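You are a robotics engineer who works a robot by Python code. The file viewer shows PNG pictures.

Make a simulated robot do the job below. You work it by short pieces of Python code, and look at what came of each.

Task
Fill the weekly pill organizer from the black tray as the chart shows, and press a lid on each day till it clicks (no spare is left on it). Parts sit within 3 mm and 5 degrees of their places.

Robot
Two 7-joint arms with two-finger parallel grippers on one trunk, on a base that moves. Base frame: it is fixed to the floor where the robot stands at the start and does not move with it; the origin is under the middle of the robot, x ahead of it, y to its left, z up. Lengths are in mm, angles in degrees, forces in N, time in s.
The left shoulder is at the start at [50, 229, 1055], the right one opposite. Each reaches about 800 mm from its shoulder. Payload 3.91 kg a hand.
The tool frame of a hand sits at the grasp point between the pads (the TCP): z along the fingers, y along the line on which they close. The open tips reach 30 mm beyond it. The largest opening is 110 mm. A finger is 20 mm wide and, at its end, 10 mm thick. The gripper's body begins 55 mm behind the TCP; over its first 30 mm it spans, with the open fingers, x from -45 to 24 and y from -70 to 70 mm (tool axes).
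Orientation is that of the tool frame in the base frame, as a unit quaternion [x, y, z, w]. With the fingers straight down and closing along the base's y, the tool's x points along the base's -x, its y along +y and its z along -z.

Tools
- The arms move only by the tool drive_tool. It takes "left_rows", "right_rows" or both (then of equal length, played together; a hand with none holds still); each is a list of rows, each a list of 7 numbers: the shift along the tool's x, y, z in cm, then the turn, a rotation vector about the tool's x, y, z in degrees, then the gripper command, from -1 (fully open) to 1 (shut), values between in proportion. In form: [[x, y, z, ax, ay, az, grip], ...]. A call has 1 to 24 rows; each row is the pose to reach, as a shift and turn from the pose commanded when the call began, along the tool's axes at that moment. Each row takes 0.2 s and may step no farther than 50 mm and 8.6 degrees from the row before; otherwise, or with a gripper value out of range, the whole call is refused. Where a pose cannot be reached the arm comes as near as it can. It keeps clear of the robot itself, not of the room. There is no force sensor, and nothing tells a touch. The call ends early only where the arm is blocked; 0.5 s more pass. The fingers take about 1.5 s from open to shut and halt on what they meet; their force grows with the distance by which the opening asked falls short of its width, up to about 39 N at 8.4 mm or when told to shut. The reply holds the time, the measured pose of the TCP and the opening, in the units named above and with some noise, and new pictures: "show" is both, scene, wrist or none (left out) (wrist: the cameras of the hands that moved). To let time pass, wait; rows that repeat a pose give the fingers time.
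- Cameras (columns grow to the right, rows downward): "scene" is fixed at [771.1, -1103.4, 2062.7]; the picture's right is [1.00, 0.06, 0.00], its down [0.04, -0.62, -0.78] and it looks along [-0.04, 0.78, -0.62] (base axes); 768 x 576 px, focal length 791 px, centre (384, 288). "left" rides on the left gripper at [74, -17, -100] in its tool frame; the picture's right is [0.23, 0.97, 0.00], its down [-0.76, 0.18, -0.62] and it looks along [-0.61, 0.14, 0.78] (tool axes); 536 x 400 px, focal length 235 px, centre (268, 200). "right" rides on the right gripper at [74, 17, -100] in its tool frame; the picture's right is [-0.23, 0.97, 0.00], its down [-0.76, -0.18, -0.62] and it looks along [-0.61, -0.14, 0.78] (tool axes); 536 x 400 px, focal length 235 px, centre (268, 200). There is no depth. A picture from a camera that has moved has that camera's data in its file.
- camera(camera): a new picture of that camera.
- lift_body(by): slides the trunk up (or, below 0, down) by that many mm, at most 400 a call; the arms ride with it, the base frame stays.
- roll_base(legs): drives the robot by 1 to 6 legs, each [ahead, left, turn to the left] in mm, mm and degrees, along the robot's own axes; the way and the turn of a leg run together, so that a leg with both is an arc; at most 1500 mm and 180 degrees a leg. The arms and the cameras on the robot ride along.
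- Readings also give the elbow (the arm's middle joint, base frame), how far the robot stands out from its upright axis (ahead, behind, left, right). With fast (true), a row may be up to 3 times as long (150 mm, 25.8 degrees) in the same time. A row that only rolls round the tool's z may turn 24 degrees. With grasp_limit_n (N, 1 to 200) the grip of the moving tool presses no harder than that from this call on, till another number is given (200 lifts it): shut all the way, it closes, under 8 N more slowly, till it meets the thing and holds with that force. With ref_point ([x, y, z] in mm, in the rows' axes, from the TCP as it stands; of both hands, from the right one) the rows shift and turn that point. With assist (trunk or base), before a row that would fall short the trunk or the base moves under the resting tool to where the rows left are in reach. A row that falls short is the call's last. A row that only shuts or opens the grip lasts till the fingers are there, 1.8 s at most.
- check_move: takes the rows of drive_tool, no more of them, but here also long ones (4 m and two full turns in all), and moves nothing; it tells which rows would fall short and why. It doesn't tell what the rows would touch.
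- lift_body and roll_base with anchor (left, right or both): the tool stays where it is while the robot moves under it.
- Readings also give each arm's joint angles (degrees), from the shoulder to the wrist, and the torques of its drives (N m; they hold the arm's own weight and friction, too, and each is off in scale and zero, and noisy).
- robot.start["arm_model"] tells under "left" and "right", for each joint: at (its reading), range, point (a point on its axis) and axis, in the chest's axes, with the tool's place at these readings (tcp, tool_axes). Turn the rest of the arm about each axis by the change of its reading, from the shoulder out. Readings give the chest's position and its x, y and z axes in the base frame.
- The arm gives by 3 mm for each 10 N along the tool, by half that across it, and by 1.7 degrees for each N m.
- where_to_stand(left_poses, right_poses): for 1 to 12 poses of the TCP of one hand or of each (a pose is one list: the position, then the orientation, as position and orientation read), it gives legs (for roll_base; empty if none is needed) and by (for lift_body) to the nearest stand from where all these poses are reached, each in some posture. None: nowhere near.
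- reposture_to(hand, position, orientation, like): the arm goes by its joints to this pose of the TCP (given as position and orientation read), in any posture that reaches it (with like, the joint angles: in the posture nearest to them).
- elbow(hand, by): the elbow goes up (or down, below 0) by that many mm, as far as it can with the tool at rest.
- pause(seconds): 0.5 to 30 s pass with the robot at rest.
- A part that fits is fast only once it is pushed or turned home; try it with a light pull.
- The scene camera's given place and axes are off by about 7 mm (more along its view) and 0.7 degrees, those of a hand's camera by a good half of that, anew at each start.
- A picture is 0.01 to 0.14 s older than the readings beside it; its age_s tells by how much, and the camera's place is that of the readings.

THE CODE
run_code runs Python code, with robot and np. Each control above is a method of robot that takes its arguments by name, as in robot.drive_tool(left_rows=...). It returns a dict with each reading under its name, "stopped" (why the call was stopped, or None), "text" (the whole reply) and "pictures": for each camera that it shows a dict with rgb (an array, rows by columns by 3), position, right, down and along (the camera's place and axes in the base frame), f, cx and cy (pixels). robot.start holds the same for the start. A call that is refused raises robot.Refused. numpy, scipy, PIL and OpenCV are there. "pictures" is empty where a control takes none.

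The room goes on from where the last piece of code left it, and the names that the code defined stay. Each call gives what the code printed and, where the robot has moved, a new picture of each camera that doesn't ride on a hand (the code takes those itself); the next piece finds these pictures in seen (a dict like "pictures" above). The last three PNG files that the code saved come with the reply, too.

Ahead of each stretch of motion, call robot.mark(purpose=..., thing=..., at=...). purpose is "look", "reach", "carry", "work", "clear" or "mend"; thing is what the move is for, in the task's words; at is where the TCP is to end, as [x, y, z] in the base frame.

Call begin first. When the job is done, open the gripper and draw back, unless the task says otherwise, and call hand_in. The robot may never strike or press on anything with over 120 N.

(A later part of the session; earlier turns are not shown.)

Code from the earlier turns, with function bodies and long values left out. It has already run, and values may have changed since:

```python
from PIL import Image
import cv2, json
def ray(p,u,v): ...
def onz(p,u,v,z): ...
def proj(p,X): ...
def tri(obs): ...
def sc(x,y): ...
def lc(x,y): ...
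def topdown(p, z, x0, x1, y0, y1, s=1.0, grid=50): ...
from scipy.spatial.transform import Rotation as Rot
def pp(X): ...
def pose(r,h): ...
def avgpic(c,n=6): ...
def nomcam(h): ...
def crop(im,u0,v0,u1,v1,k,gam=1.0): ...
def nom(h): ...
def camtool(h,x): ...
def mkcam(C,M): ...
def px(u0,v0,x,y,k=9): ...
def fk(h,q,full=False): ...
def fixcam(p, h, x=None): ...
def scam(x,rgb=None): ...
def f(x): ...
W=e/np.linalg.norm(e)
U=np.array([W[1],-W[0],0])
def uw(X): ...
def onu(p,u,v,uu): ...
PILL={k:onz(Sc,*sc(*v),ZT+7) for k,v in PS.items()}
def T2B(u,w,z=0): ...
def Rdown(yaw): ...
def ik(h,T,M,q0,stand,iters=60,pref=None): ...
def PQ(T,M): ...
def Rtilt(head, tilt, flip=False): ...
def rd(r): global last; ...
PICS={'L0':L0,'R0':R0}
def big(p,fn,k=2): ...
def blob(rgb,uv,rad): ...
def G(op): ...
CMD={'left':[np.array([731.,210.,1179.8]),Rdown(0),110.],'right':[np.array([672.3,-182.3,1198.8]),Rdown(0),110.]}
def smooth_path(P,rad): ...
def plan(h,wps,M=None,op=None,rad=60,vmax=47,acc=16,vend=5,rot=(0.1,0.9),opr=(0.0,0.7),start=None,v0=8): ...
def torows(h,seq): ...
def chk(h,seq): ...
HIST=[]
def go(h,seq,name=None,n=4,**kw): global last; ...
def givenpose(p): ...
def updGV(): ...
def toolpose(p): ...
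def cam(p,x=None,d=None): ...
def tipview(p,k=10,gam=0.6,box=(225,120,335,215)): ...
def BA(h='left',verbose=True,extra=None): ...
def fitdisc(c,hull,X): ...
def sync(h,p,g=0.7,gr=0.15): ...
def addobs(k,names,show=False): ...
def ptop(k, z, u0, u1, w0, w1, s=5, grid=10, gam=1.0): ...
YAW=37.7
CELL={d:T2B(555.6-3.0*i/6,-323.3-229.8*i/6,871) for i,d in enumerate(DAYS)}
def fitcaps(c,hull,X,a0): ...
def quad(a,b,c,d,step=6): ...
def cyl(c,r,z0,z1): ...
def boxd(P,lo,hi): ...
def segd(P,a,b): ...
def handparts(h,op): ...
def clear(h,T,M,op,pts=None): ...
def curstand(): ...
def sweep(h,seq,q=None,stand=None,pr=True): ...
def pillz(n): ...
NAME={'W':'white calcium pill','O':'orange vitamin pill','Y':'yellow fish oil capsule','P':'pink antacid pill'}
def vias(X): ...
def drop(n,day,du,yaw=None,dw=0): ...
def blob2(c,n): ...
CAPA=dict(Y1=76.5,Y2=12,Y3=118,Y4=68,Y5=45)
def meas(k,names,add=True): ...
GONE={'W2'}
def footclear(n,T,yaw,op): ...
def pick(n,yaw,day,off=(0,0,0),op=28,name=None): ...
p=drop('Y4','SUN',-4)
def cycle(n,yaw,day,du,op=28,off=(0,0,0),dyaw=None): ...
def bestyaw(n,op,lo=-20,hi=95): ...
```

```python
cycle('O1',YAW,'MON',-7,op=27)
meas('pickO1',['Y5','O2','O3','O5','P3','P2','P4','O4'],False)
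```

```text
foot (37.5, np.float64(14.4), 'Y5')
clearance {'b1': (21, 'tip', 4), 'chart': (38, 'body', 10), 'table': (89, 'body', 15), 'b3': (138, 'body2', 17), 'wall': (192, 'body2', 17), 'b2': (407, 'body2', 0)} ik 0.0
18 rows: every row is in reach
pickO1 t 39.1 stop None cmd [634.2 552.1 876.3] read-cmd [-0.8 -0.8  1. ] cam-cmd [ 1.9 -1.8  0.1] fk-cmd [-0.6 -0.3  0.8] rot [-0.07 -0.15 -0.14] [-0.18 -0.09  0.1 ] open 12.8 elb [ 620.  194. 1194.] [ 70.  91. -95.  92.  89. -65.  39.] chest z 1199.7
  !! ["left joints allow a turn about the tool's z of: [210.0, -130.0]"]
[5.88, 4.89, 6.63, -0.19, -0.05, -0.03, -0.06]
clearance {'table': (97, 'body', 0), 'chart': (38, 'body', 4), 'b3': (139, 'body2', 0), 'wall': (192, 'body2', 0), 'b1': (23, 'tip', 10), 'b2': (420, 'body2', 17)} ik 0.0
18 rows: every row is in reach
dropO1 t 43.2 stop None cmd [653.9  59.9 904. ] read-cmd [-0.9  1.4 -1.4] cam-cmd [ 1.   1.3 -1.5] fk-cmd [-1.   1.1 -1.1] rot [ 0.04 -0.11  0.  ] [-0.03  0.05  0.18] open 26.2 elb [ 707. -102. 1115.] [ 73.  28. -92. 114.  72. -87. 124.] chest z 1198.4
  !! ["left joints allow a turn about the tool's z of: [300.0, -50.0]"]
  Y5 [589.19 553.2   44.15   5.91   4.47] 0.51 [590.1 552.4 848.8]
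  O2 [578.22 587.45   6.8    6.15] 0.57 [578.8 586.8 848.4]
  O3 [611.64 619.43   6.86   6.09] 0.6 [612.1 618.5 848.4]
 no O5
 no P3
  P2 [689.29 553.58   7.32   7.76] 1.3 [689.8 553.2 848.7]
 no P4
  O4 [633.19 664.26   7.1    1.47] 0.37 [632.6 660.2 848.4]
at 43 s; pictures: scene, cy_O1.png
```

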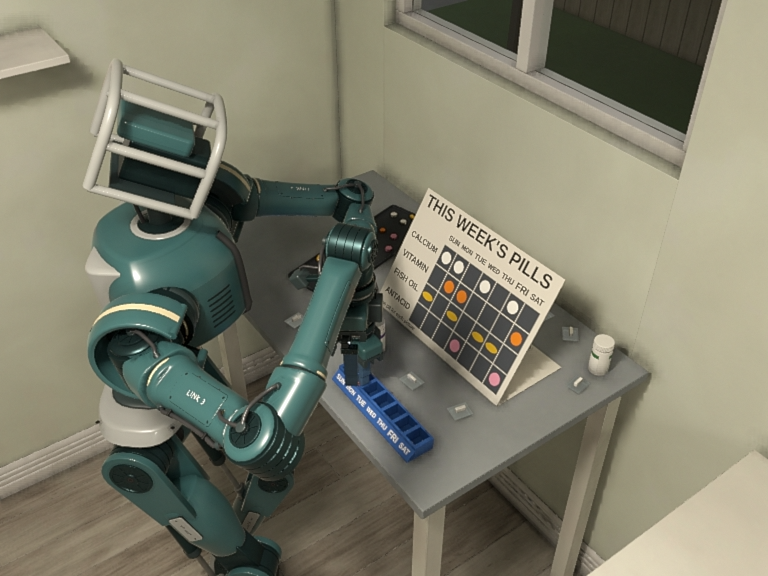

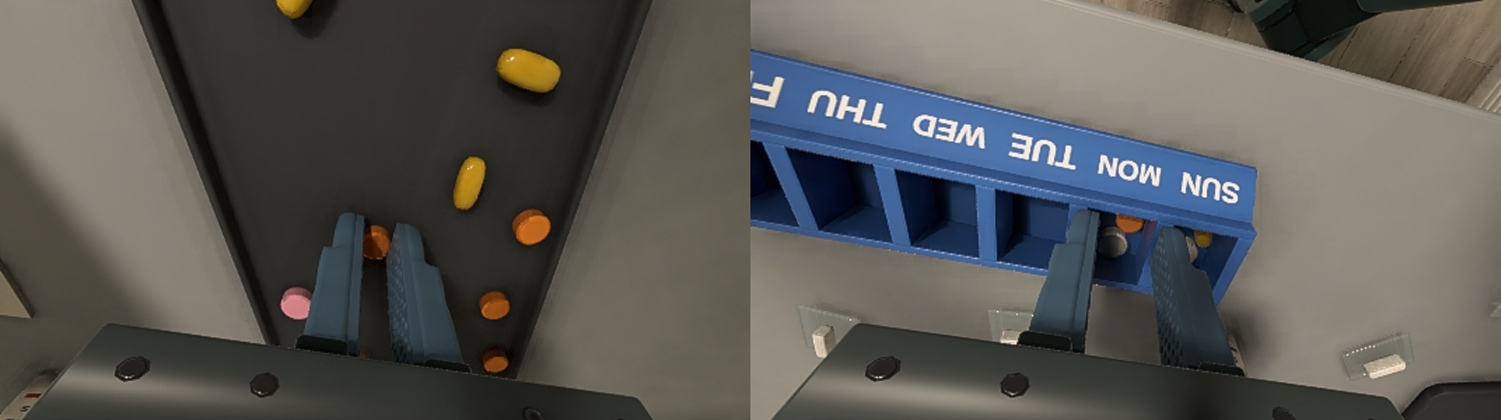

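```python
cycle('O5',bestyaw('O5',26),'TUE',7,op=26)
cycle('Y2',9.5,'TUE',-4,op=22)
```

```text
O5 (7.979, 37, (28.0, np.float64(8.1), 'P4'))
foot (28.0, np.float64(8.1), 'P4')
clearance {'b1': (29, 'tip', 4), 'chart': (72, 'body', 10), 'table': (89, 'body', 17), 'b3': (134, 'body', 19), 'wall': (112, 'body2', 16), 'b2': (421, 'body2', 0)} ik 0.0
20 rows: every row is in reach
pickO5 t 48.3 stop None cmd [669.5 634.2 876.3] read-cmd [-0.3  0.9 -1.5] cam-cmd [ 1.7  2.6 -2.7] fk-cmd [ 0.8  2.4 -1.4] rot [-0.04  0.11  0.2 ] [-0.03  0.04  0.37] open 13.1 elb [ 650.  160. 1174.] [ 66.  81. -88.  65.  96. -68.  20.] chest z 1201.7
  !! ["left joints allow a turn about the tool's z of: [190.0, -150.0]"]
[7.83, 5.82, 6.27, -1.01, -0.02, -0.01, 0.02]
clearance {'table': (95, 'body', 0), 'wall': (112, 'body2', 0), 'b3': (135, 'body', 0), 'chart': (72, 'body', 6), 'b1': (28, 'tip', 12), 'b2': (393, 'body2', 20)} ik 0.0
21 rows: every row is in reach
dropO5 t 52.8 stop None cmd [688.4  38.4 904. ] read-cmd [0.3 1.1 1.6] cam-cmd [1.5 0.8 1.4] fk-cmd [1.2 1.8 1.4] rot [-0.25  0.03  0.  ] [-0.15  0.1   0.12] open 26.1 elb [ 698. -130. 1118.] [ 74.  23. -91. 105.  74. -87. 120.] chest z 1197.7
  !! ["left joints allow a turn about the tool's z of: [290.0, -70.0]"]
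foot (23.2, np.float64(35.7), 'P1')
clearance {'b1': (24, 'tip', 5), 'chart': (59, 'body2', 14), 'table': (89, 'body', 14), 'b3': (209, 'body2', 14), 'wall': (247, 'body2', 13), 'b2': (394, 'body2', 0)} ik 0.0
17 rows: every row is in reach
pickY2 t 57.6 stop None cmd [595.7 469.9 876.3] read-cmd [-2.3 -0.5  1.6] cam-cmd [-1.2 -0.5 -1.1] fk-cmd [-1.3 -0.7  1.4] rot [-0.23 -0.02 -0.1 ] [-0.13  0.1  -0.05] open 8.0 elb [ 599.  214. 1200.] [ 65.  96. -93. 113.  81. -64.  28.] chest z 1196.8
  !! ["left joints allow a turn about the tool's z of: [200.0, -140.0]"]
[4.5, 5.07, 6.14, 0.06, -0.12, 0.04, 0.04]
clearance {'chart': (63, 'body', 0), 'table': (96, 'body', 0), 'b1': (25, 'tip', 8), 'b3': (212, 'body2', 0), 'wall': (248, 'body2', 0), 'b2': (403, 'body2', 16)} ik 0.0
17 rows: every row is in reach
dropY2 t 61.3 stop None cmd [679.8  31.5 904. ] read-cmd [ 3.  -1.2  2. ] cam-cmd [4.8 0.3 1.8] fk-cmd [ 3.5 -0.2  1.8] rot [0.36 0.   0.  ] [0.27 0.12 0.24] open 22.3 elb [ 696. -141. 1121.] [ 74.  22. -92. 105.  74. -86. 122.] chest z 1200.9
  !! ["left joints allow a turn about the tool's z of: [290.0, -50.0]"]
at 61 s; pictures: scene, cy_O5.png, cy_Y2.png
```

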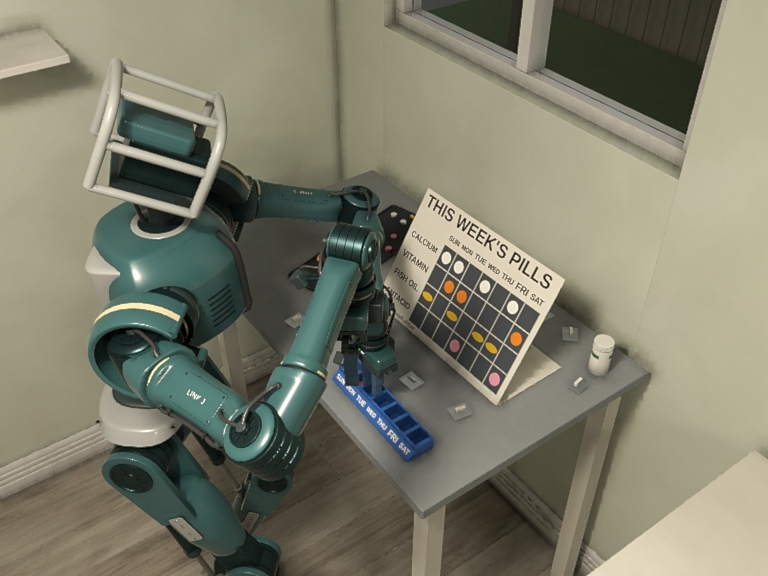

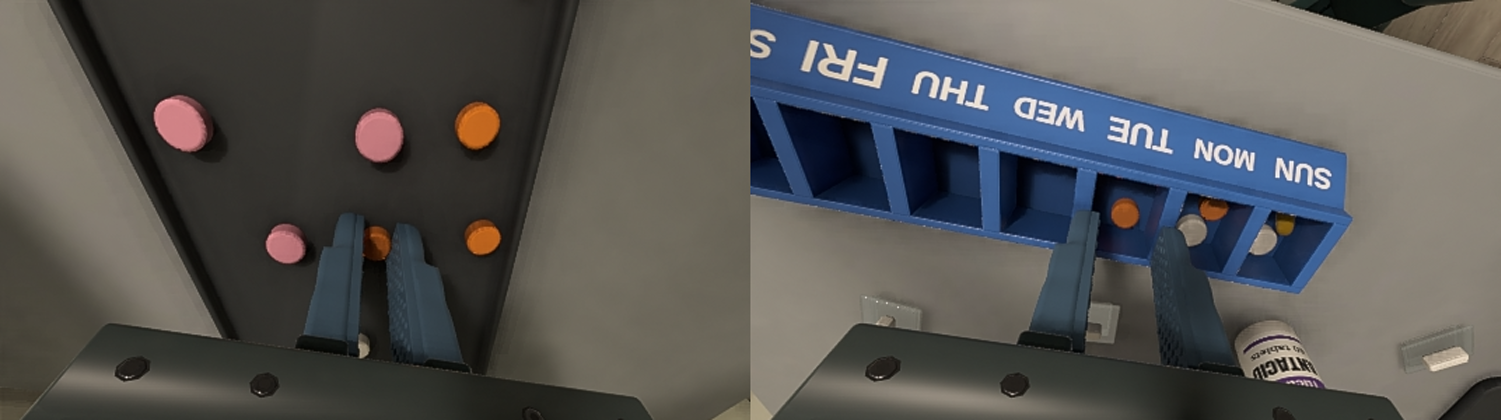

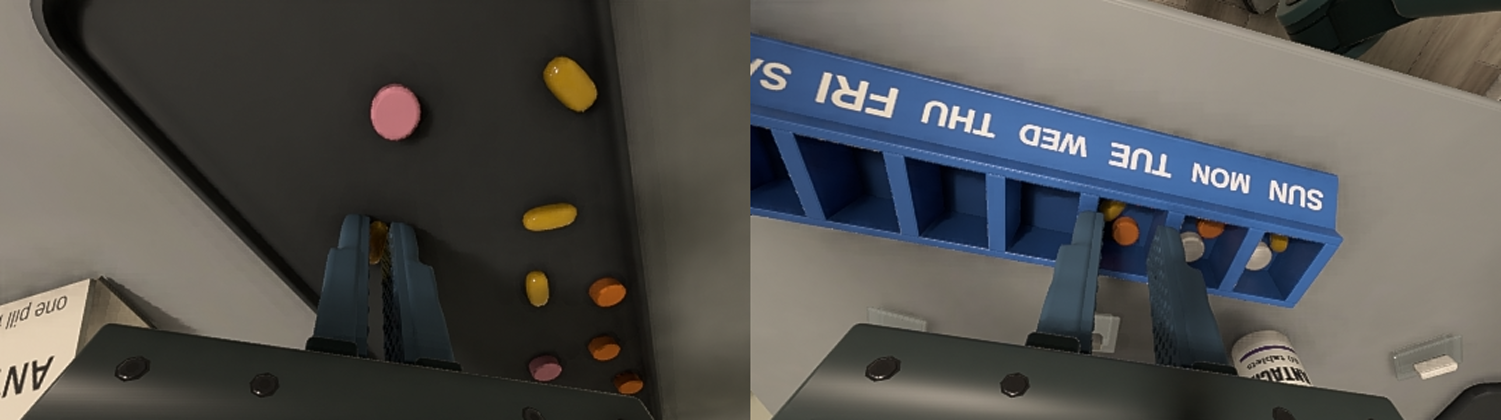

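```python
updGV()
print(HIST)
for k in HIST:
    p=PICS[k]; T,Rt=toolpose(p); print(k,(T-p['cmd'][0]).round(1),np.degrees(Rot.from_matrix(Rt@p['cmd'][1].T).as_rotvec()).round(2),'chest',p['r']['chest position'],np.round(p['r']['chest axes'][0],4))
meas('pickO5',['P2','P3','P4','O3','O4'],True)
meas('pickY2',['P1','Y3','Y5','O2','O3'],True)
meas('pickW3',['P1','Y2','Y3'],True)
meas('pickO1',['Y5','O2','O3','Y3'],True)
BA()
```

```text
left 20 [ 72.53 -17.63 -99.68] [1.14 0.88 0.91] [-0.03  0.03 -0.15]
right 2 [ 74.76  17.03 -99.05] [0.53 0.97 1.05] [ 0.01 -0.    0.02]
['L3', 'L4', 'L5', 'L6', 'L7', 'pickY1', 'L8', 'pickY4', 'dropY4', 'pickW3', 'dropW3', 'pickO1', 'dropO1', 'pickO5', 'dropO5', 'pickY2', 'dropY2']
L3 [-3.9 -1.1 -0.1] [0.07 0.02 0.06] chest [296.5, 0.7, 1199.9] [1.     0.0017 0.    ]
L4 [0.9 1.8 0.4] [0.08 0.19 0.1 ] chest [296.5, 0.7, 1199.9] [1.     0.0017 0.    ]
L5 [ 0.9 -0.  -0.2] [0.21 0.07 0.01] chest [296.5, 0.7, 1199.9] [1.     0.0017 0.    ]
L6 [1.  1.2 1.2] [ 0.03 -0.08 -0.04] chest [296.6, -0.6, 1198.4] [1.0e+00 1.7e-03 1.0e-04]
L7 [ 0.6  1.4 -0.3] [-0.05  0.08 -0.14] chest [296.7, -0.6, 1198.4] [1.     0.0017 0.    ]
pickY1 [ 0.3 -1.4  4.5] [ 0.1   0.04 -0.17] chest [295.5, -1.0, 1199.0] [1.     0.0018 0.0011]
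L8 [-0.4 -0.3 -0.7] [-0.1   0.08  0.21] chest [297.5, 0.0, 1199.5] [1.     0.0017 0.    ]
pickY4 [ 0.4 -0.1 -0.3] [-0.06  0.02  0.25] chest [297.5, 0.1, 1199.5] [1.     0.0017 0.    ]
dropY4 [-0.6  0.8  0.3] [0.08 0.05 0.14] chest [297.5, 0.1, 1199.8] [1.     0.0017 0.    ]
pickW3 [-0.2  0.4 -1. ] [-0.02  0.13  0.13] chest [295.5, 0.5, 1201.4] [1.     0.0017 0.    ]
dropW3 [1.2 1.1 1. ] [-0.15 -0.13 -0.08] chest [297.2, -0.6, 1201.1] [1.     0.0017 0.    ]
pickO1 [-0.  -1.6  0.8] [-0.13 -0.14 -0.1 ] chest [296.8, 0.7, 1199.7] [1.     0.0017 0.    ]
dropO1 [-0.6  1.1 -1.2] [-0.   -0.05  0.01] chest [296.6, 0.2, 1198.4] [1.0e+00 1.7e-03 4.0e-04]
pickO5 [-0.   1.5 -1.9] [-0.04  0.05  0.2 ] chest [297.4, 1.6, 1201.7] [1.     0.0017 0.    ]
dropO5 [0.3 0.7 1.6] [-0.2   0.05 -0.02] chest [297.7, 0.8, 1197.7] [1.     0.0017 0.    ]
pickY2 [-2.4 -0.5  0.4] [-0.19  0.03 -0.15] chest [297.0, -0.5, 1196.8] [1.     0.0017 0.    ]
dropY2 [ 3.3 -0.7  2.1] [0.31 0.04 0.05] chest [297.5, 0.6, 1200.9] [1.     0.0017 0.    ]
  P2 [689.27 555.67   8.32   3.47] 2.22 [689.8 553.2 848.7]
  P3 [639.77 601.98   8.3    4.19] 0.33 [640.4 599.5 848.7]
  P4 [699.34 610.55   8.01   5.93] 2.05 [700.2 608.1 848.7]
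  O3 [611.68 621.18   6.87   5.8 ] 0.33 [612.1 618.5 848.4]
  O4 [632.05 662.68   6.81   5.97] 0.75 [632.6 660.2 848.4]
  P1 [542.87 455.93   8.36   4.05] 0.39 [543.7 454.6 848.7]
  Y3 [554.56 532.11 123.47   5.91   4.52] 0.64 [556.2 531.3 848.8]
  Y5 [588.07 553.44  44.26   5.69   4.62] 0.37 [590.1 552.4 848.8]
  O2 [576.97 587.35   6.73   6.44] 1.3 [578.8 586.8 848.4]
  O3 [610.95 620.05   6.79   5.34] 2.72 [612.1 618.5 848.4]
  P1 [543.49 456.19   8.34   4.96] 0.34 [543.7 454.6 848.7]
  Y2 [594.75 471.39  10.85   6.1    4.31] 0.49 [595.7 469.9 848.8]
  Y3 [555.03 532.69 124.59   5.76   4.54] 0.45 [556.2 531.3 848.8]
  Y5 [589.18 553.37  44.15   5.91   4.47] 0.51 [590.1 552.4 848.8]
  O2 [578.21 587.64   6.8    6.15] 0.57 [578.8 586.8 848.4]
  O3 [611.65 619.66   6.86   6.1 ] 0.6 [612.1 618.5 848.4]
  Y3 [555.5  532.2  124.22   6.21   4.2 ] 0.95 [556.2 531.3 848.8]
cal [ 0.5  -0.93  3.83 -0.17  0.18 -0.06] [0.59 0.54 0.84 0.08 0.11 0.08] dl,hw 0.59 9.73 fo [ 0.1   0.08 -0.18] z {'W': np.float64(847.9), 'O': np.float64(847.7), 'Y': np.float64(848.2), 'P': np.float64(847.7)} 1.06 rms 0.38
  L0 [-0.09 -0.04  0.12  0.05 -0.02  0.1 ]
  L1 [-0.28 -0.16 -0.15 -0.04  0.05  0.05]
  L2 [ 0.17  0.2   0.06  0.02 -0.01 -0.06]
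  L3 [-0.43  0.52  0.15  0.01  0.02  0.04]
  L4 [-0.47  0.14 -0.16 -0.02 -0.    0.02]
  L8 [ 0.17  0.16  0.06  0.02 -0.01 -0.01]
  pickO1 [0.02 0.21 0.12 0.01 0.   0.  ]
  pickO5 [-0.03 -0.51 -0.24 -0.01 -0.01  0.01]
  pickW3 [ 0.37 -0.55 -0.14 -0.01 -0.   -0.03]
  pickY2 [ 0.6  -0.02  0.18  0.01 -0.   -0.05]
at 61 s; pictures: none, as the robot has not moved
```

```python
CMD['left'][0]=CMD['left'][0]-np.array([0.66,-0.25,1.8])
_sync=sync
def sync(h,p,g=0.2,gr=0.08): _sync(h,p,min(g,0.2),gr)
def pillz(n): return 876.0
print([ (y,footclear('W1',np.r_[PILL['W1'][:2]+[1.5,2],876],y,28)) for y in (44,50,54,58)])
cycle('W1',53,'WED',7,op=28,off=(1.5,2,0))
```

```text
[(44, (4.7, np.float64(46.9), 'P1')), (50, (7.1, np.float64(45.3), 'P1')), (54, (8.7, np.float64(44.4), 'P1')), (58, (7.5, np.float64(43.1), 'P1'))]
foot (8.3, np.float64(44.6), 'P1')
clearance {'b1': (24, 'tip', 5), 'chart': (94, 'body', 9), 'table': (89, 'body', 14), 'b3': (263, 'body', 9), 'wall': (298, 'elbow', 4), 'b2': (403, 'body2', 0)} ik 0.0
17 rows: every row is in reach
pickW1 t 65.9 stop None cmd [494.1 415.  876. ] read-cmd [-0.1  1.  -2.9] cam-cmd [ 1.8  0.2 -0.9] fk-cmd [ 1.   0.5 -0.6] rot [ 0.05 -0.1   0.13] [ 0.18 -0.03  0.27] open 15.0 elb [ 540.  245. 1228.] [  65.  109. -104.  135.   67.  -58.   84.] chest z 1199.4
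  !! ["left joints allow a turn about the tool's z of: [260.0, -90.0]"]
[1.46, 5.1, 4.65, 0.85, -0.05, -0.01, -0.04]
Traceback (most recent call last):
  File "code35", line 7, in <module>
    cycle('W1',53,'WED',7,op=28,off=(1.5,2,0))
    ~~~~~^^^^^^^^^^^^^^^^^^^^^^^^^^^^^^^^^^^^^
  File "code30", line 6, in cycle
    big(p,'l.png'); raise RuntimeError('grip odd')
                    ^^^^^^^^^^^^^^^^^^^^^^^^^^^^^^
RuntimeError: grip odd
at 66 s; pictures: scene, l.png
```

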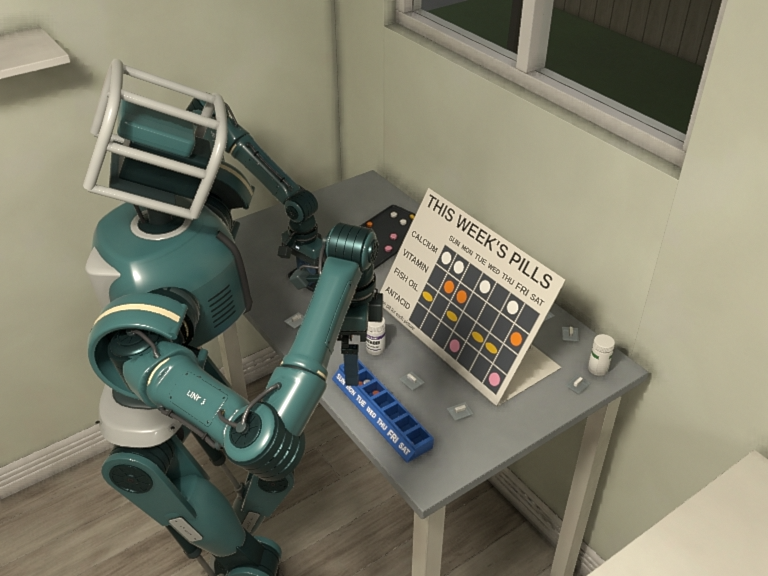

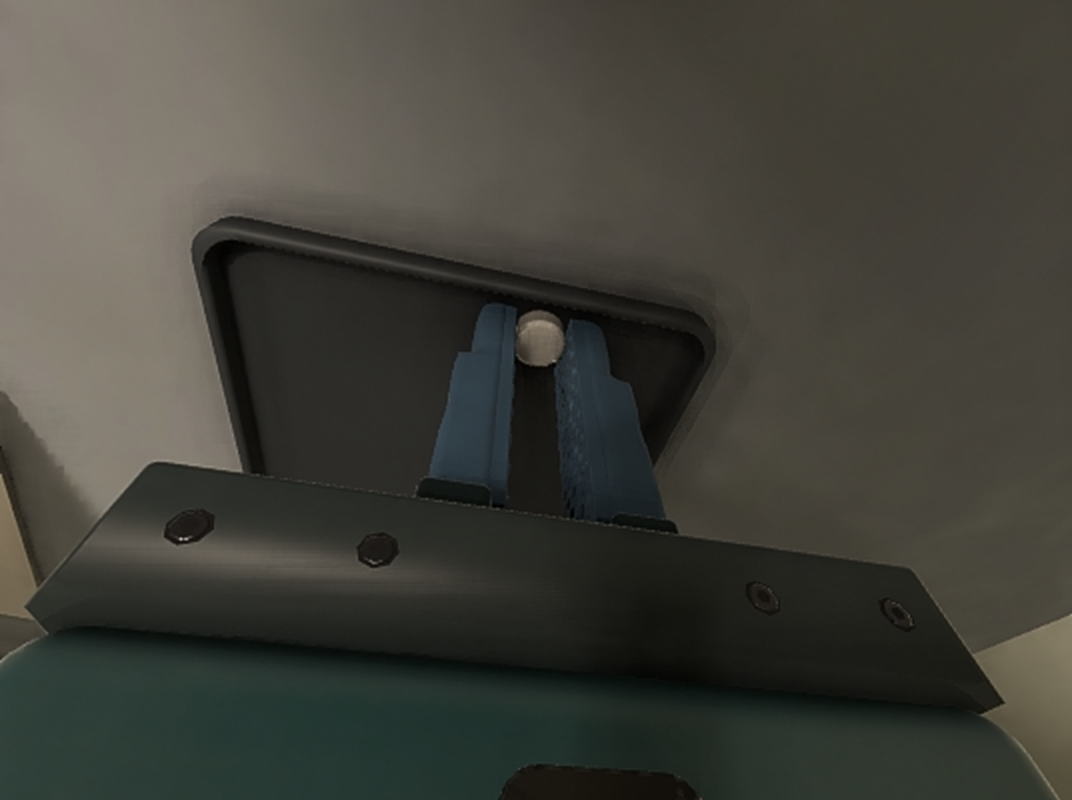

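```python
def cycle(n,yaw,day,du,op=28,off=(0,0,0),dyaw=None):
    p=pick(n,yaw,day,off=off,op=op); o=p['r']['left_opening']; want={'W':15.1,'O':13.0,'P':15.7,'Y':8.0}[n[0]]
    a=p['rgb']
    if abs(o-want)>1.3 or toolpose(p)[0][2]-876.0>2.5:
        big(p,'l.png'); raise RuntimeError('grip odd')
    q=drop(n,day,du,yaw=dyaw)
    Image.fromarray(cv2.resize(np.hstack([a[:300],q['rgb'][:300]]),None,fx=1.4,fy=1.4,interpolation=cv2.INTER_CUBIC)).save('cy_%s.png'%n)
def pillz(n): return 876.2
q=drop('W1','WED',9); big(q,'l.png')
cycle('P1',YAW,'WED',-7,op=30)
```

```text
clearance {'table': (95, 'body', 0), 'chart': (94, 'body', 4), 'b1': (25, 'tip', 8), 'b3': (263, 'body', 4), 'wall': (300, 'elbow', 10), 'b2': (380, 'body2', 17)} ik 0.0
18 rows: every row is in reach
dropW1 t 69.8 stop None cmd [713.5   9.4 904. ] read-cmd [-1.   0.1 -0.1] cam-cmd [0.9 0.1 0.5] fk-cmd [-0.9 -1.3  0.3] rot [0.   0.   0.11] [ 0.05 -0.02  0.11] open 25.9 elb [ 683. -167. 1121.] [ 75.  17. -91.  95.  75. -86. 117.] chest z 1200.1
  !! ["left joints allow a turn about the tool's z of: [290.0, -70.0]"]
foot (29.8, np.float64(20.8), 'Y1')
clearance {'b1': (24, 'tip', 6), 'chart': (90, 'body', 11), 'table': (89, 'body', 15), 'b3': (239, 'body2', 17), 'wall': (300, 'elbow', 5), 'b2': (381, 'body2', 0)} ik 0.0
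18 rows: every row is in reach
pickP1 t 74.5 stop None cmd [544.1 456.1 876.2] read-cmd [-1.1 -1.7  0.1] cam-cmd [-1.4 -1.4  0.7] fk-cmd [-0.8 -1.8 -0.4] rot [-0.29 -0.22 -0.03] [-0.18 -0.21  0.1 ] open 15.6 elb [ 562.  234. 1216.] [ 66. 104. -98. 123.  77. -60.  60.] chest z 1198.1
  !! ["left joints allow a turn about the tool's z of: [230.0, -110.0]"]
[2.44, 3.95, 5.82, 0.67, 0.08, -0.03, -0.09]
clearance {'chart': (90, 'body', 3), 'table': (96, 'body', 0), 'b1': (27, 'tip', 8), 'b3': (240, 'body2', 0), 'wall': (300, 'elbow', 10), 'b2': (395, 'body2', 15)} ik 0.0
18 rows: every row is in reach
dropP1 t 78.4 stop None cmd [ 7.01e+02 -6.00e-01  9.04e+02] read-cmd [0.5 1.2 0.4] cam-cmd [1.3 1.5 0.5] fk-cmd [1.9 0.9 1.2] rot [ 0.15 -0.07  0.  ] [ 0.04 -0.06  0.16] open 25.7 elb [ 684. -171. 1115.] [ 75.  16. -91.  97.  75. -87. 119.] chest z 1197.9
  !! ["left joints allow a turn about the tool's z of: [290.0, -70.0]"]
at 78 s; pictures: scene, l.png, cy_P1.png
```

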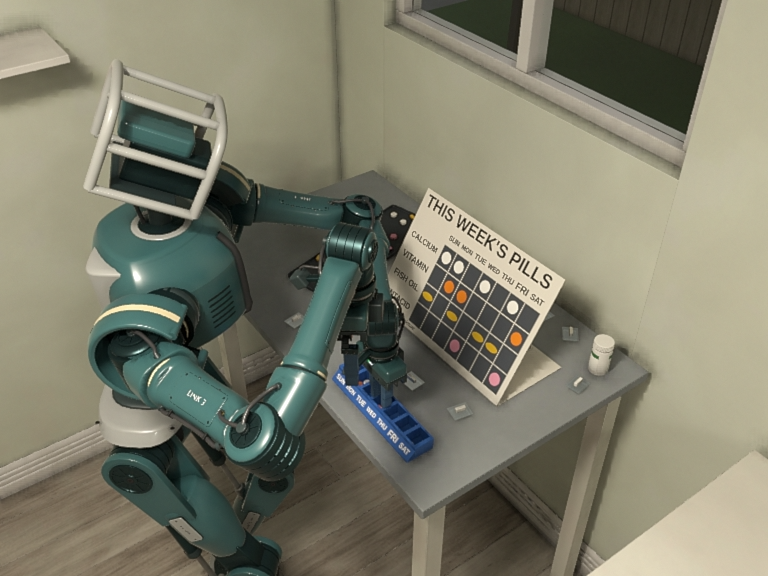

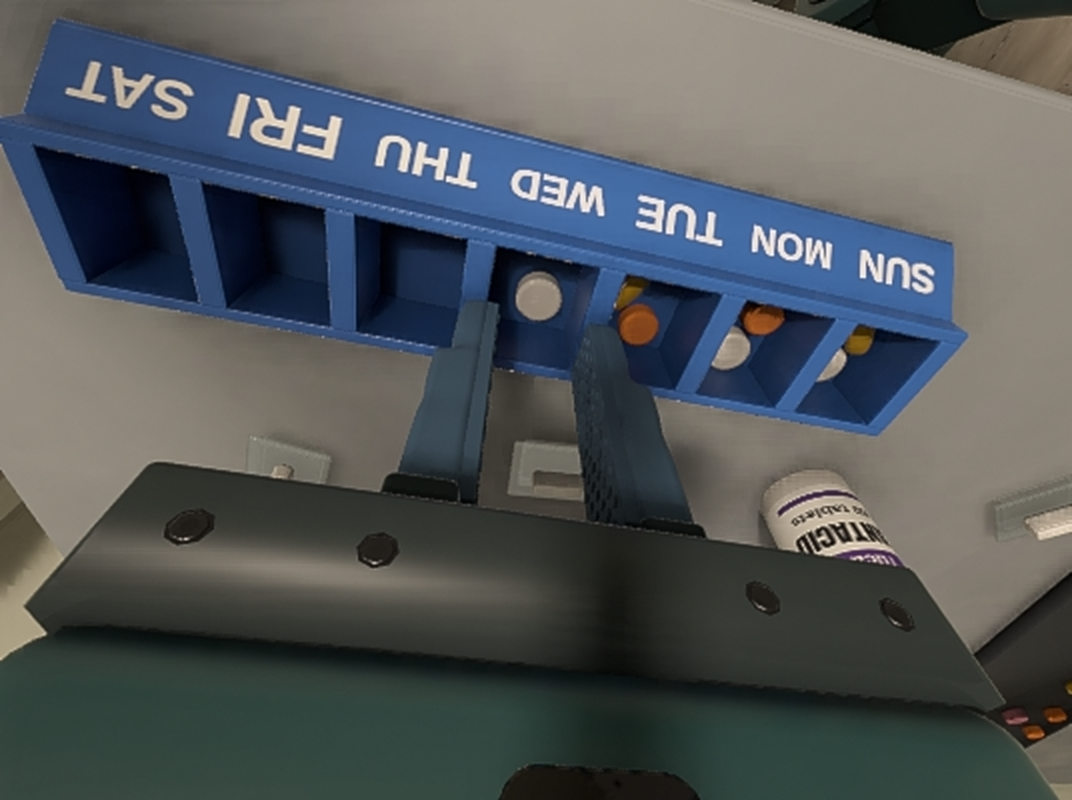

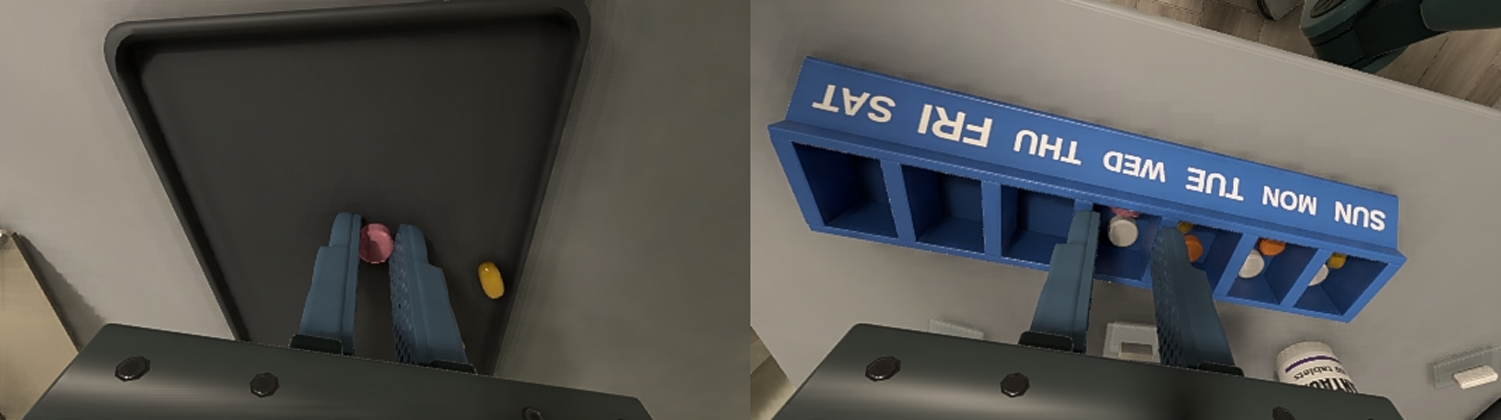

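```python
CAPA['Y3']=124
cycle('Y5',44.2,'THU',0,op=20.5)
meas('pickY5',['O2','O3','O4','P3','P2','P4','Y3'],False)
for n in ['W5','W4','W6']: print(n,PILL[n].round(1),bestyaw(n,28))
T=np.r_[PILL['W5'][:2],876.2]
print(robot.check_move(left_rows=torows('left',[[T2B(590,-235,972),Rdown(38),28],[T2B(720,-30,975),Rdown(38),28],[T+[0,0,80],Rdown(38),28],[T,Rdown(38),28]]))['text'])
```

```text
foot (13.9, np.float64(5.4), 'O2')
clearance {'b1': (24, 'tip', 6), 'chart': (70, 'body', 11), 'table': (89, 'body', 16), 'b3': (181, 'body2', 18), 'wall': (220, 'body2', 18), 'b2': (396, 'body2', 0)} ik 0.0
19 rows: every row is in reach
pickY5 t 83.3 stop None cmd [589.6 554.2 876.2] read-cmd [ 0.4 -0.3 -1. ] cam-cmd [ 1.5 -0.3 -0.9] fk-cmd [ 1.9  0.1 -0.5] rot [-0.09  0.21 -0.04] [0.02 0.22 0.14] open 8.1 elb [ 591.  221. 1206.] [ 70.  98. -97.  99.  88. -62.  45.] chest z 1200.6
  !! ["left joints allow a turn about the tool's z of: [210.0, -120.0]"]
[3.97, 5.26, 6.75, -0.49, -0.05, 0.07, -0.08]
clearance {'table': (96, 'body', 0), 'chart': (70, 'body', 4), 'b3': (182, 'body2', 0), 'wall': (220, 'body2', 0), 'b1': (24, 'tip', 10), 'b2': (381, 'body2', 19)} ik 0.0
20 rows: every row is in reach
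dropY5 t 87.6 stop None cmd [730.  -26.4 904. ] read-cmd [ 1.5 -0.9  0.1] cam-cmd [ 1.3 -1.8  0.6] fk-cmd [ 1.2 -0.2 -0.9] rot [0.22 0.07 0.  ] [0.18 0.19 0.11] open 22.1 elb [ 662. -199. 1115.] [ 75.   9. -90.  86.  75. -86. 115.] chest z 1200.1
  !! ["left joints allow a turn about the tool's z of: [280.0, -60.0]"]
  O2 [575.46 588.72   3.56  13.06] 1.34 [578.5 588.7 847.7]
 no O3
 no O4
 no P3
  P2 [688.23 554.6    8.05   5.25] 1.73 [689.9 555.2 847.7]
 no P4
  Y3 [555.29 532.77 123.74   6.04   4.37] 0.52 [555.8 532.8 848.2]
W5 (7.979, 37, (26.6, np.float64(11.0), 'W4'))
W5 [723.1 680.3 847.9] 37
W4 (5.029, -8, (6.4, np.float64(14.5), 'W5'))
W4 [695.2 713.5 847.9] -8
W6 (-4.729, 52, (-4.3, np.float64(7.1), 'Y6'))
W6 [777.3 674.3 847.9] 52
every row is in reach
at 88 s; pictures: scene, cy_Y5.png
```

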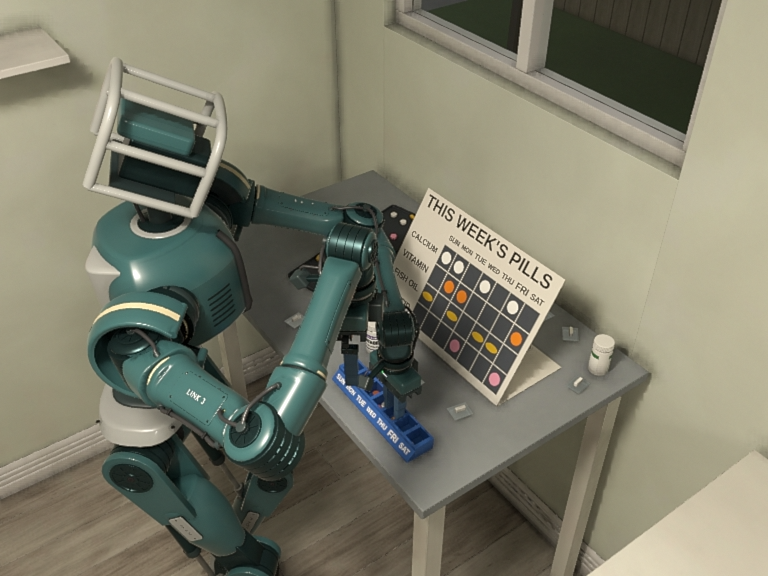

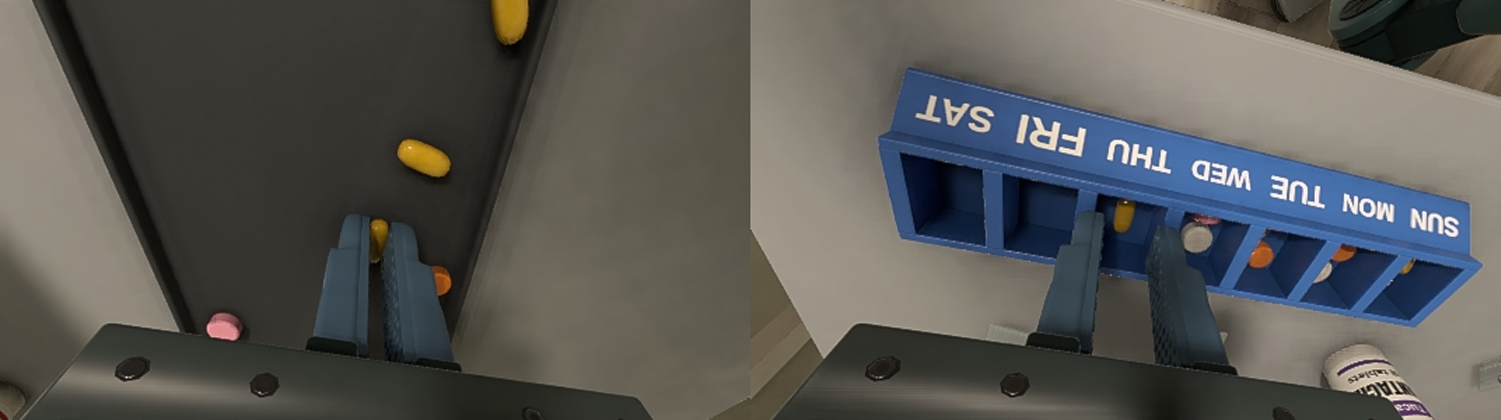

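```python
def fitplan(h,wps,M,op,extra,**kw):
    for acc,vm in [(14,47),(16,49),(20,49.5),(26,49.8),(34,49.9)]:
        seq=plan(h,wps,M,op,acc=acc,vmax=vm,**kw)
        if len(seq)+extra<=24: break
    return seq
def pick(n,yaw,day,off=(0,0,0),op=28,name=None):
    T=np.r_[PILL[n][:2],pillz(n)]+np.array(off); T0=CMD['left'][0]; M=Rdown(yaw)
    fc=footclear(n,T,yaw,op); print('foot',fc); assert fc[0]>4 and fc[1]>3.5
    wps=[T0+[0,0,55]]+vias(T)+[T+[0,0,80],T]
    seq=fitplan('left',wps,M,op,2,rad=70,vend=2,rot=(0.08,0.87)); seq+=[[T,M,op],[T,M,0]]
    if sweep('left',seq)>15 and chk('left',seq):
        robot.mark(purpose='reach',thing=NAME[n[0]]+' for '+day,at=[float(v) for v in T])
        p=go('left',seq,name or 'pick'+n,grasp_limit_n=15); print(p['r']['left_joint torques'])
        if toolpose(p)[0][2]-T[2]<2: sync('left',p)
        GONE.add(n); return p
    raise RuntimeError('not moved')
def drop(n,day,du,yaw=None,dw=0):
    T=CELL[day]+[0,0,33]+du*U+dw*W; T0=CMD['left'][0]; M=Rdown(YAW if yaw is None else yaw)
    wps=[T0+[0,0,80]]+vias(T0)[::-1]+[T+[0,0,55],T]
    seq=fitplan('left',wps,M,None,2,rad=70,vend=3,rot=(0.12,0.9)); seq+=[[T,M,0],[T,M,22 if n[0]=='Y' else 26]]
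    if sweep('left',seq)>15 and chk('left',seq):
        robot.mark(purpose='carry',thing=NAME[n[0]]+' into '+day,at=[float(v) for v in T])
        p=go('left',seq,'drop'+n); sync('left',p); return p
    raise RuntimeError('not moved')
cycle('W5',YAW,'FRI',7,op=29,off=(0,-1,0))
big(PICS['pickW5'],'l.png')
```

```text
foot (27.5, np.float64(11.4), 'W4')
clearance {'b1': (27, 'tip', 7), 'table': (89, 'body', 21), 'chart': (67, 'body', 13), 'b3': (130, 'body', 23), 'wall': (43, 'body2', 23), 'b2': (382, 'body2', 0)} ik 0.0
24 rows: every row is in reach
pickW5 t 93.3 stop None cmd [723.1 679.3 876.2] read-cmd [-0.9  2.3 -0.8] cam-cmd [ 0.8  1.  -1. ] fk-cmd [ 0.4  2.1 -1.1] rot [ 0.07 -0.22 -0.14] [-0.03 -0.08  0.06] open 14.9 elb [ 697.   75. 1143.] [ 67.  62. -82.  27.  96. -75.   2.] chest z 1200.1
  !! ["left joints allow a turn about the tool's z of: [170.0, -170.0]"]
[10.91, 5.24, 3.36, -1.17, -0.07, -0.06, -0.04]
clearance {'wall': (43, 'body2', 0), 'table': (96, 'body', 0), 'b3': (130, 'body', 0), 'chart': (67, 'body', 7), 'b1': (27, 'tip', 13), 'b2': (370, 'body2', 23)} ik 0.0
24 rows: every row is in reach
dropW5 t 98.4 stop None cmd [758.9 -52.3 904. ] read-cmd [-1.   1.6 -0.4] cam-cmd [ 1.5  1.8 -1.5] fk-cmd [ 0.4 -0.2  0.1] rot [-0.07 -0.15 -0.25] [-0.02 -0.24 -0.  ] open 25.7 elb [ 647. -229. 1122.] [ 76.   3. -90.  75.  76. -86. 110.] chest z 1197.2
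  !! ["left joints allow a turn about the tool's z of: [280.0, -60.0]"]
at 98 s; pictures: scene, cy_W5.png, l.png
```

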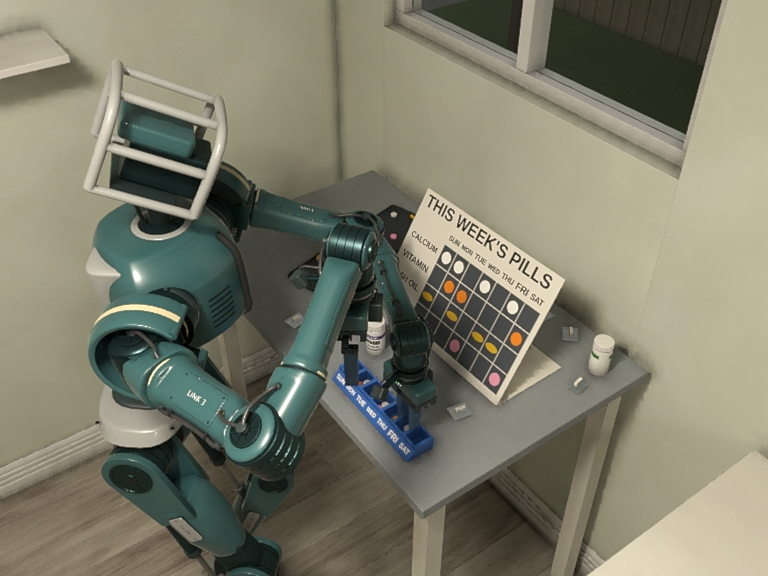

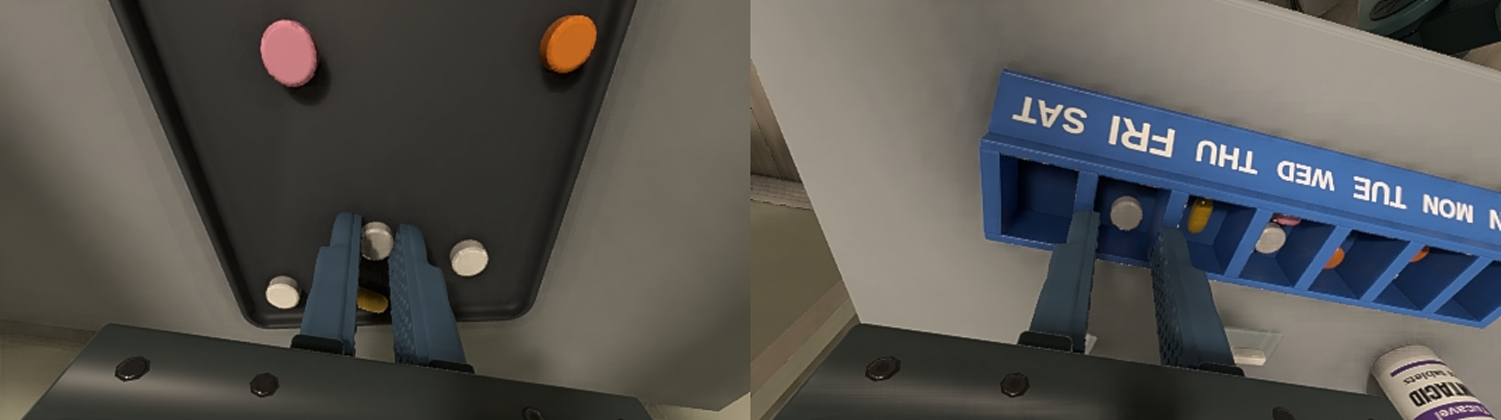

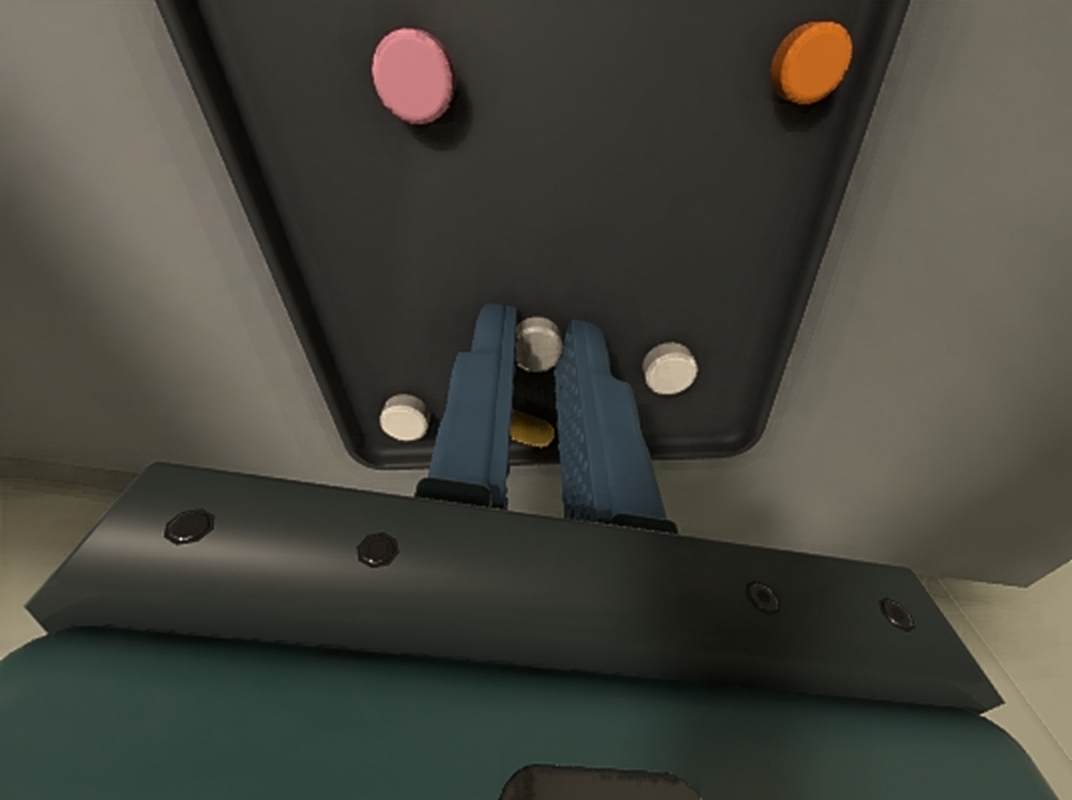

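```python
print(PILL['Y3'],footclear('Y3',np.r_[PILL['Y3'][:2]+[1,-1.3],876],124,21))
cycle('Y3',124,'FRI',-3,op=21,off=(1,-1.3,0),dyaw=48)
meas('pickY3',['O2','O3','P3','P2','P4'],True)
for n in ['P3','P2','P4']: bestyaw(n,29,-40,100)
for n in ['O3','O2']: bestyaw(n,25,-50,150)
```

```text
[555.77895183 532.77609421 848.22876886] (6.0, np.float64(16.9), 'Y1')
foot (6.0, np.float64(16.9), 'Y1')
clearance {'table': (89, 'body', 18), 'b1': (19, 'tip', 7), 'chart': (80, 'body', 12), 'b3': (219, 'cam', 20), 'b2': (371, 'body2', 0), 'wall': (247, 'body2', 16)} ik 0.0
21 rows: every row is in reach
pickY3 t 103.8 stop None cmd [556.8 531.5 876.2] read-cmd [-0.9  1.2  0.6] cam-cmd [1.7 0.3 1.2] fk-cmd [0.3 0.3 0.6] rot [-0.05  0.16  0.05] [-0.22  0.06  0.34] open 8.2 elb [ 567.  231. 1218.] [ 65. 103. -96. 108.  86. -60. 129.] chest z 1198.7
  !! ["left joints allow a turn about the tool's z of: [300.0, -40.0]"]
[3.6, 5.45, 6.32, -0.43, -0.13, 0.04, -0.06]
clearance {'table': (96, 'body', 0), 'chart': (80, 'body', 5), 'b3': (220, 'cam', 0), 'wall': (247, 'body2', 0), 'b1': (21, 'tip', 10), 'b2': (369, 'body2', 20)} ik 0.0
21 rows: every row is in reach
dropY3 t 108.3 stop None cmd [751.1 -58.5 904. ] read-cmd [-0.  -0.4 -1.2] cam-cmd [ 1.5  0.3 -1.2] fk-cmd [ 0.7 -0.3 -0.2] rot [ 0.26 -0.01  0.16] [ 0.33 -0.03  0.37] open 22.2 elb [ 644. -232. 1123.] [ 76.   2. -90.  75.  76. -86. 122.] chest z 1199.2
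  !! ["left joints allow a turn about the tool's z of: [290.0, -50.0]"]
  O2 [577.75 589.75   6.73   6.33] 0.73 [578.5 588.7 847.7]
  O3 [611.26 621.52   6.84   6.48] 0.45 [612.1 621.  847.7]
  P3 [639.42 602.27   8.26   6.24] 0.52 [640.3 601.8 847.7]
 no P2
 no P4
P3 (7.019, 5, (24.8, np.float64(8.3), 'O3'))
P2 (5.849, -34, (8.9, np.float64(21.4), 'P4'))
P4 (7.991, 38, (18.0, np.float64(26.2), 'P2'))
O3 (1.7189999999999999, -35, (3.9, np.float64(14.9), 'O2'))
O2 (-6.381, -35, (-4.2, np.float64(14.9), 'O3'))
at 108 s; pictures: scene, cy_Y3.png
```

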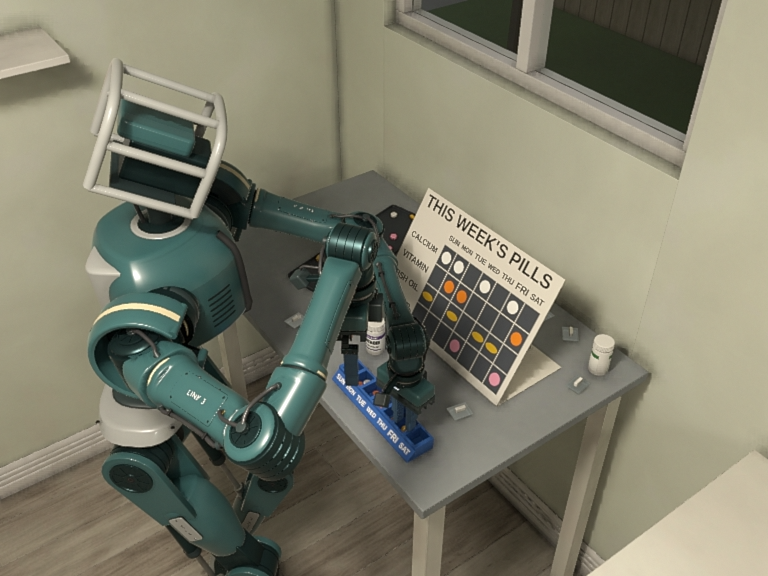

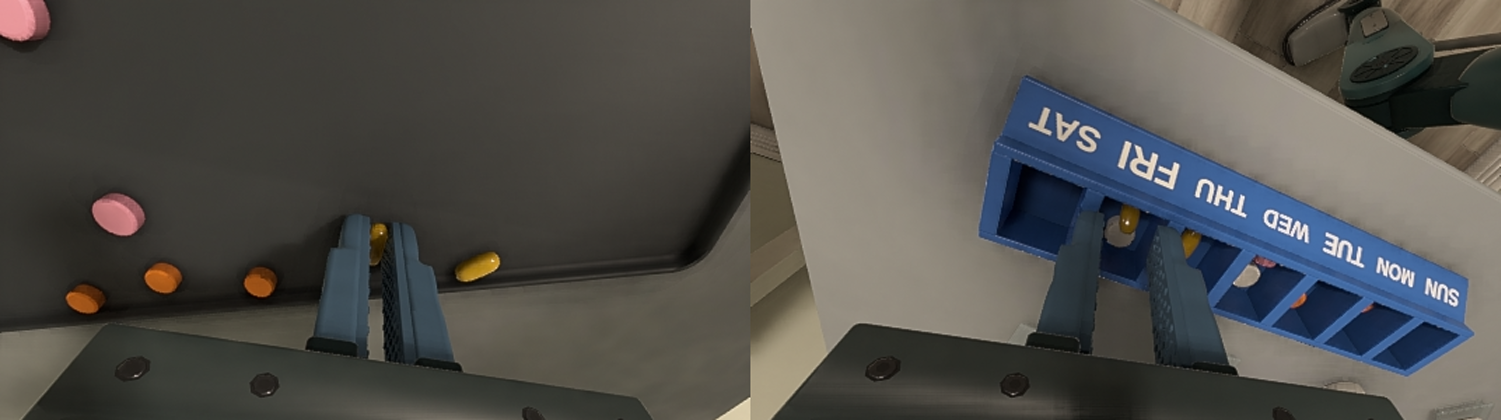

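```python
BA(verbose=False)
cycle('O3',-35,'SAT',4,op=26,off=(2.4,-1.8,0))
cycle('P3',YAW,'SAT',-7,op=30)
```

```text
cal [ 0.8  -0.65  3.72 -0.15  0.21 -0.04] [0.46 0.46 0.84 0.08 0.11 0.08] dl,hw 0.61 9.73 fo [ 0.42  0.31 -0.17] z {'W': np.float64(848.0), 'O': np.float64(847.8), 'Y': np.float64(848.3), 'P': np.float64(847.8)} 1.04 rms 0.39
foot (6.6, np.float64(14.1), 'O2')
clearance {'table': (89, 'body', 19), 'b1': (26, 'tip', 6), 'chart': (90, 'body', 11), 'b3': (199, 'body2', 21), 'b2': (370, 'body2', 0), 'wall': (139, 'body2', 18)} ik 0.0
22 rows: every row is in reach
pickO3 t 114.2 stop None cmd [614.  619.1 876.2] read-cmd [ 0.9 -0.1  1.3] cam-cmd [1.7 2.  0.1] fk-cmd [0.8 0.7 1.1] rot [ 0.03  0.11 -0.02] [0.09 0.19 0.14] open 12.8 elb [ 615.  201. 1190.] [ 67.  92. -93.  80.  95. -65. -48.] chest z 1197.8
  !! ["left joints allow a turn about the tool's z of: [120.0, -220.0]"]
[5.55, 5.91, 6.44, -1.15, -0.11, -0.01, -0.09]
clearance {'table': (97, 'body', 0), 'wall': (139, 'body2', 0), 'chart': (90, 'body', 7), 'b3': (200, 'body2', 0), 'b1': (24, 'tip', 12), 'b2': (372, 'body2', 22)} ik 0.0
23 rows: every row is in reach
dropO3 t 119.2 stop None cmd [780.1 -84.4 904. ] read-cmd [0.4 0.1 0.2] cam-cmd [ 0.6  0.9 -0.3] fk-cmd [-0.4 -1.2  0.9] rot [0.36 0.   0.11] [0.19 0.09 0.14] open 25.5 elb [ 614. -258. 1125.] [ 76.  -5. -89.  61.  76. -85. 104.] chest z 1202.4
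  !! ["left joints allow a turn about the tool's z of: [270.0, -70.0]"]
foot (21.3, np.float64(26.6), 'O4')
clearance {'table': (89, 'body', 20), 'b1': (23, 'tip', 8), 'chart': (62, 'body', 14), 'b3': (144, 'body2', 20), 'b2': (373, 'body2', 0), 'wall': (156, 'body2', 19)} ik 0.0
23 rows: every row is in reach
pickP3 t 124.9 stop None cmd [639.8 601.7 876.2] read-cmd [ 1.9 -1.2  1.8] cam-cmd [2.8 0.3 1.1] fk-cmd [ 2.  -1.3  1.8] rot [ 0.15 -0.07  0.  ] [ 0.04 -0.04  0.11] open 15.8 elb [ 631.  191. 1185.] [ 62.  88. -86.  80.  93. -67.  29.] chest z 1197.9
  !! ["left joints allow a turn about the tool's z of: [200.0, -140.0]"]
[6.32, 7.5, 6.95, -0.68, -0.05, 0.0, 0.0]
clearance {'table': (97, 'body', 0), 'chart': (62, 'body', 5), 'b3': (146, 'body', 0), 'wall': (156, 'body2', 0), 'b1': (24, 'tip', 11), 'b2': (383, 'body2', 22)} ik 0.0
23 rows: every row is in reach
dropP3 t 129.8 stop None cmd [771.5 -91.2 904. ] read-cmd [ 0.4  0.4 -1. ] cam-cmd [ 2.1 -0.5 -1.6] fk-cmd [ 0.3 -1.2 -0.9] rot [0. 0. 0.] [0.12 0.02 0.09] open 25.7 elb [ 612. -263. 1111.] [ 73.  -6. -85.  62.  72. -88. 105.] chest z 1198.1
  !! ["left joints allow a turn about the tool's z of: [270.0, -70.0]"]
at 130 s; pictures: scene, cy_O3.png, cy_P3.png
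```

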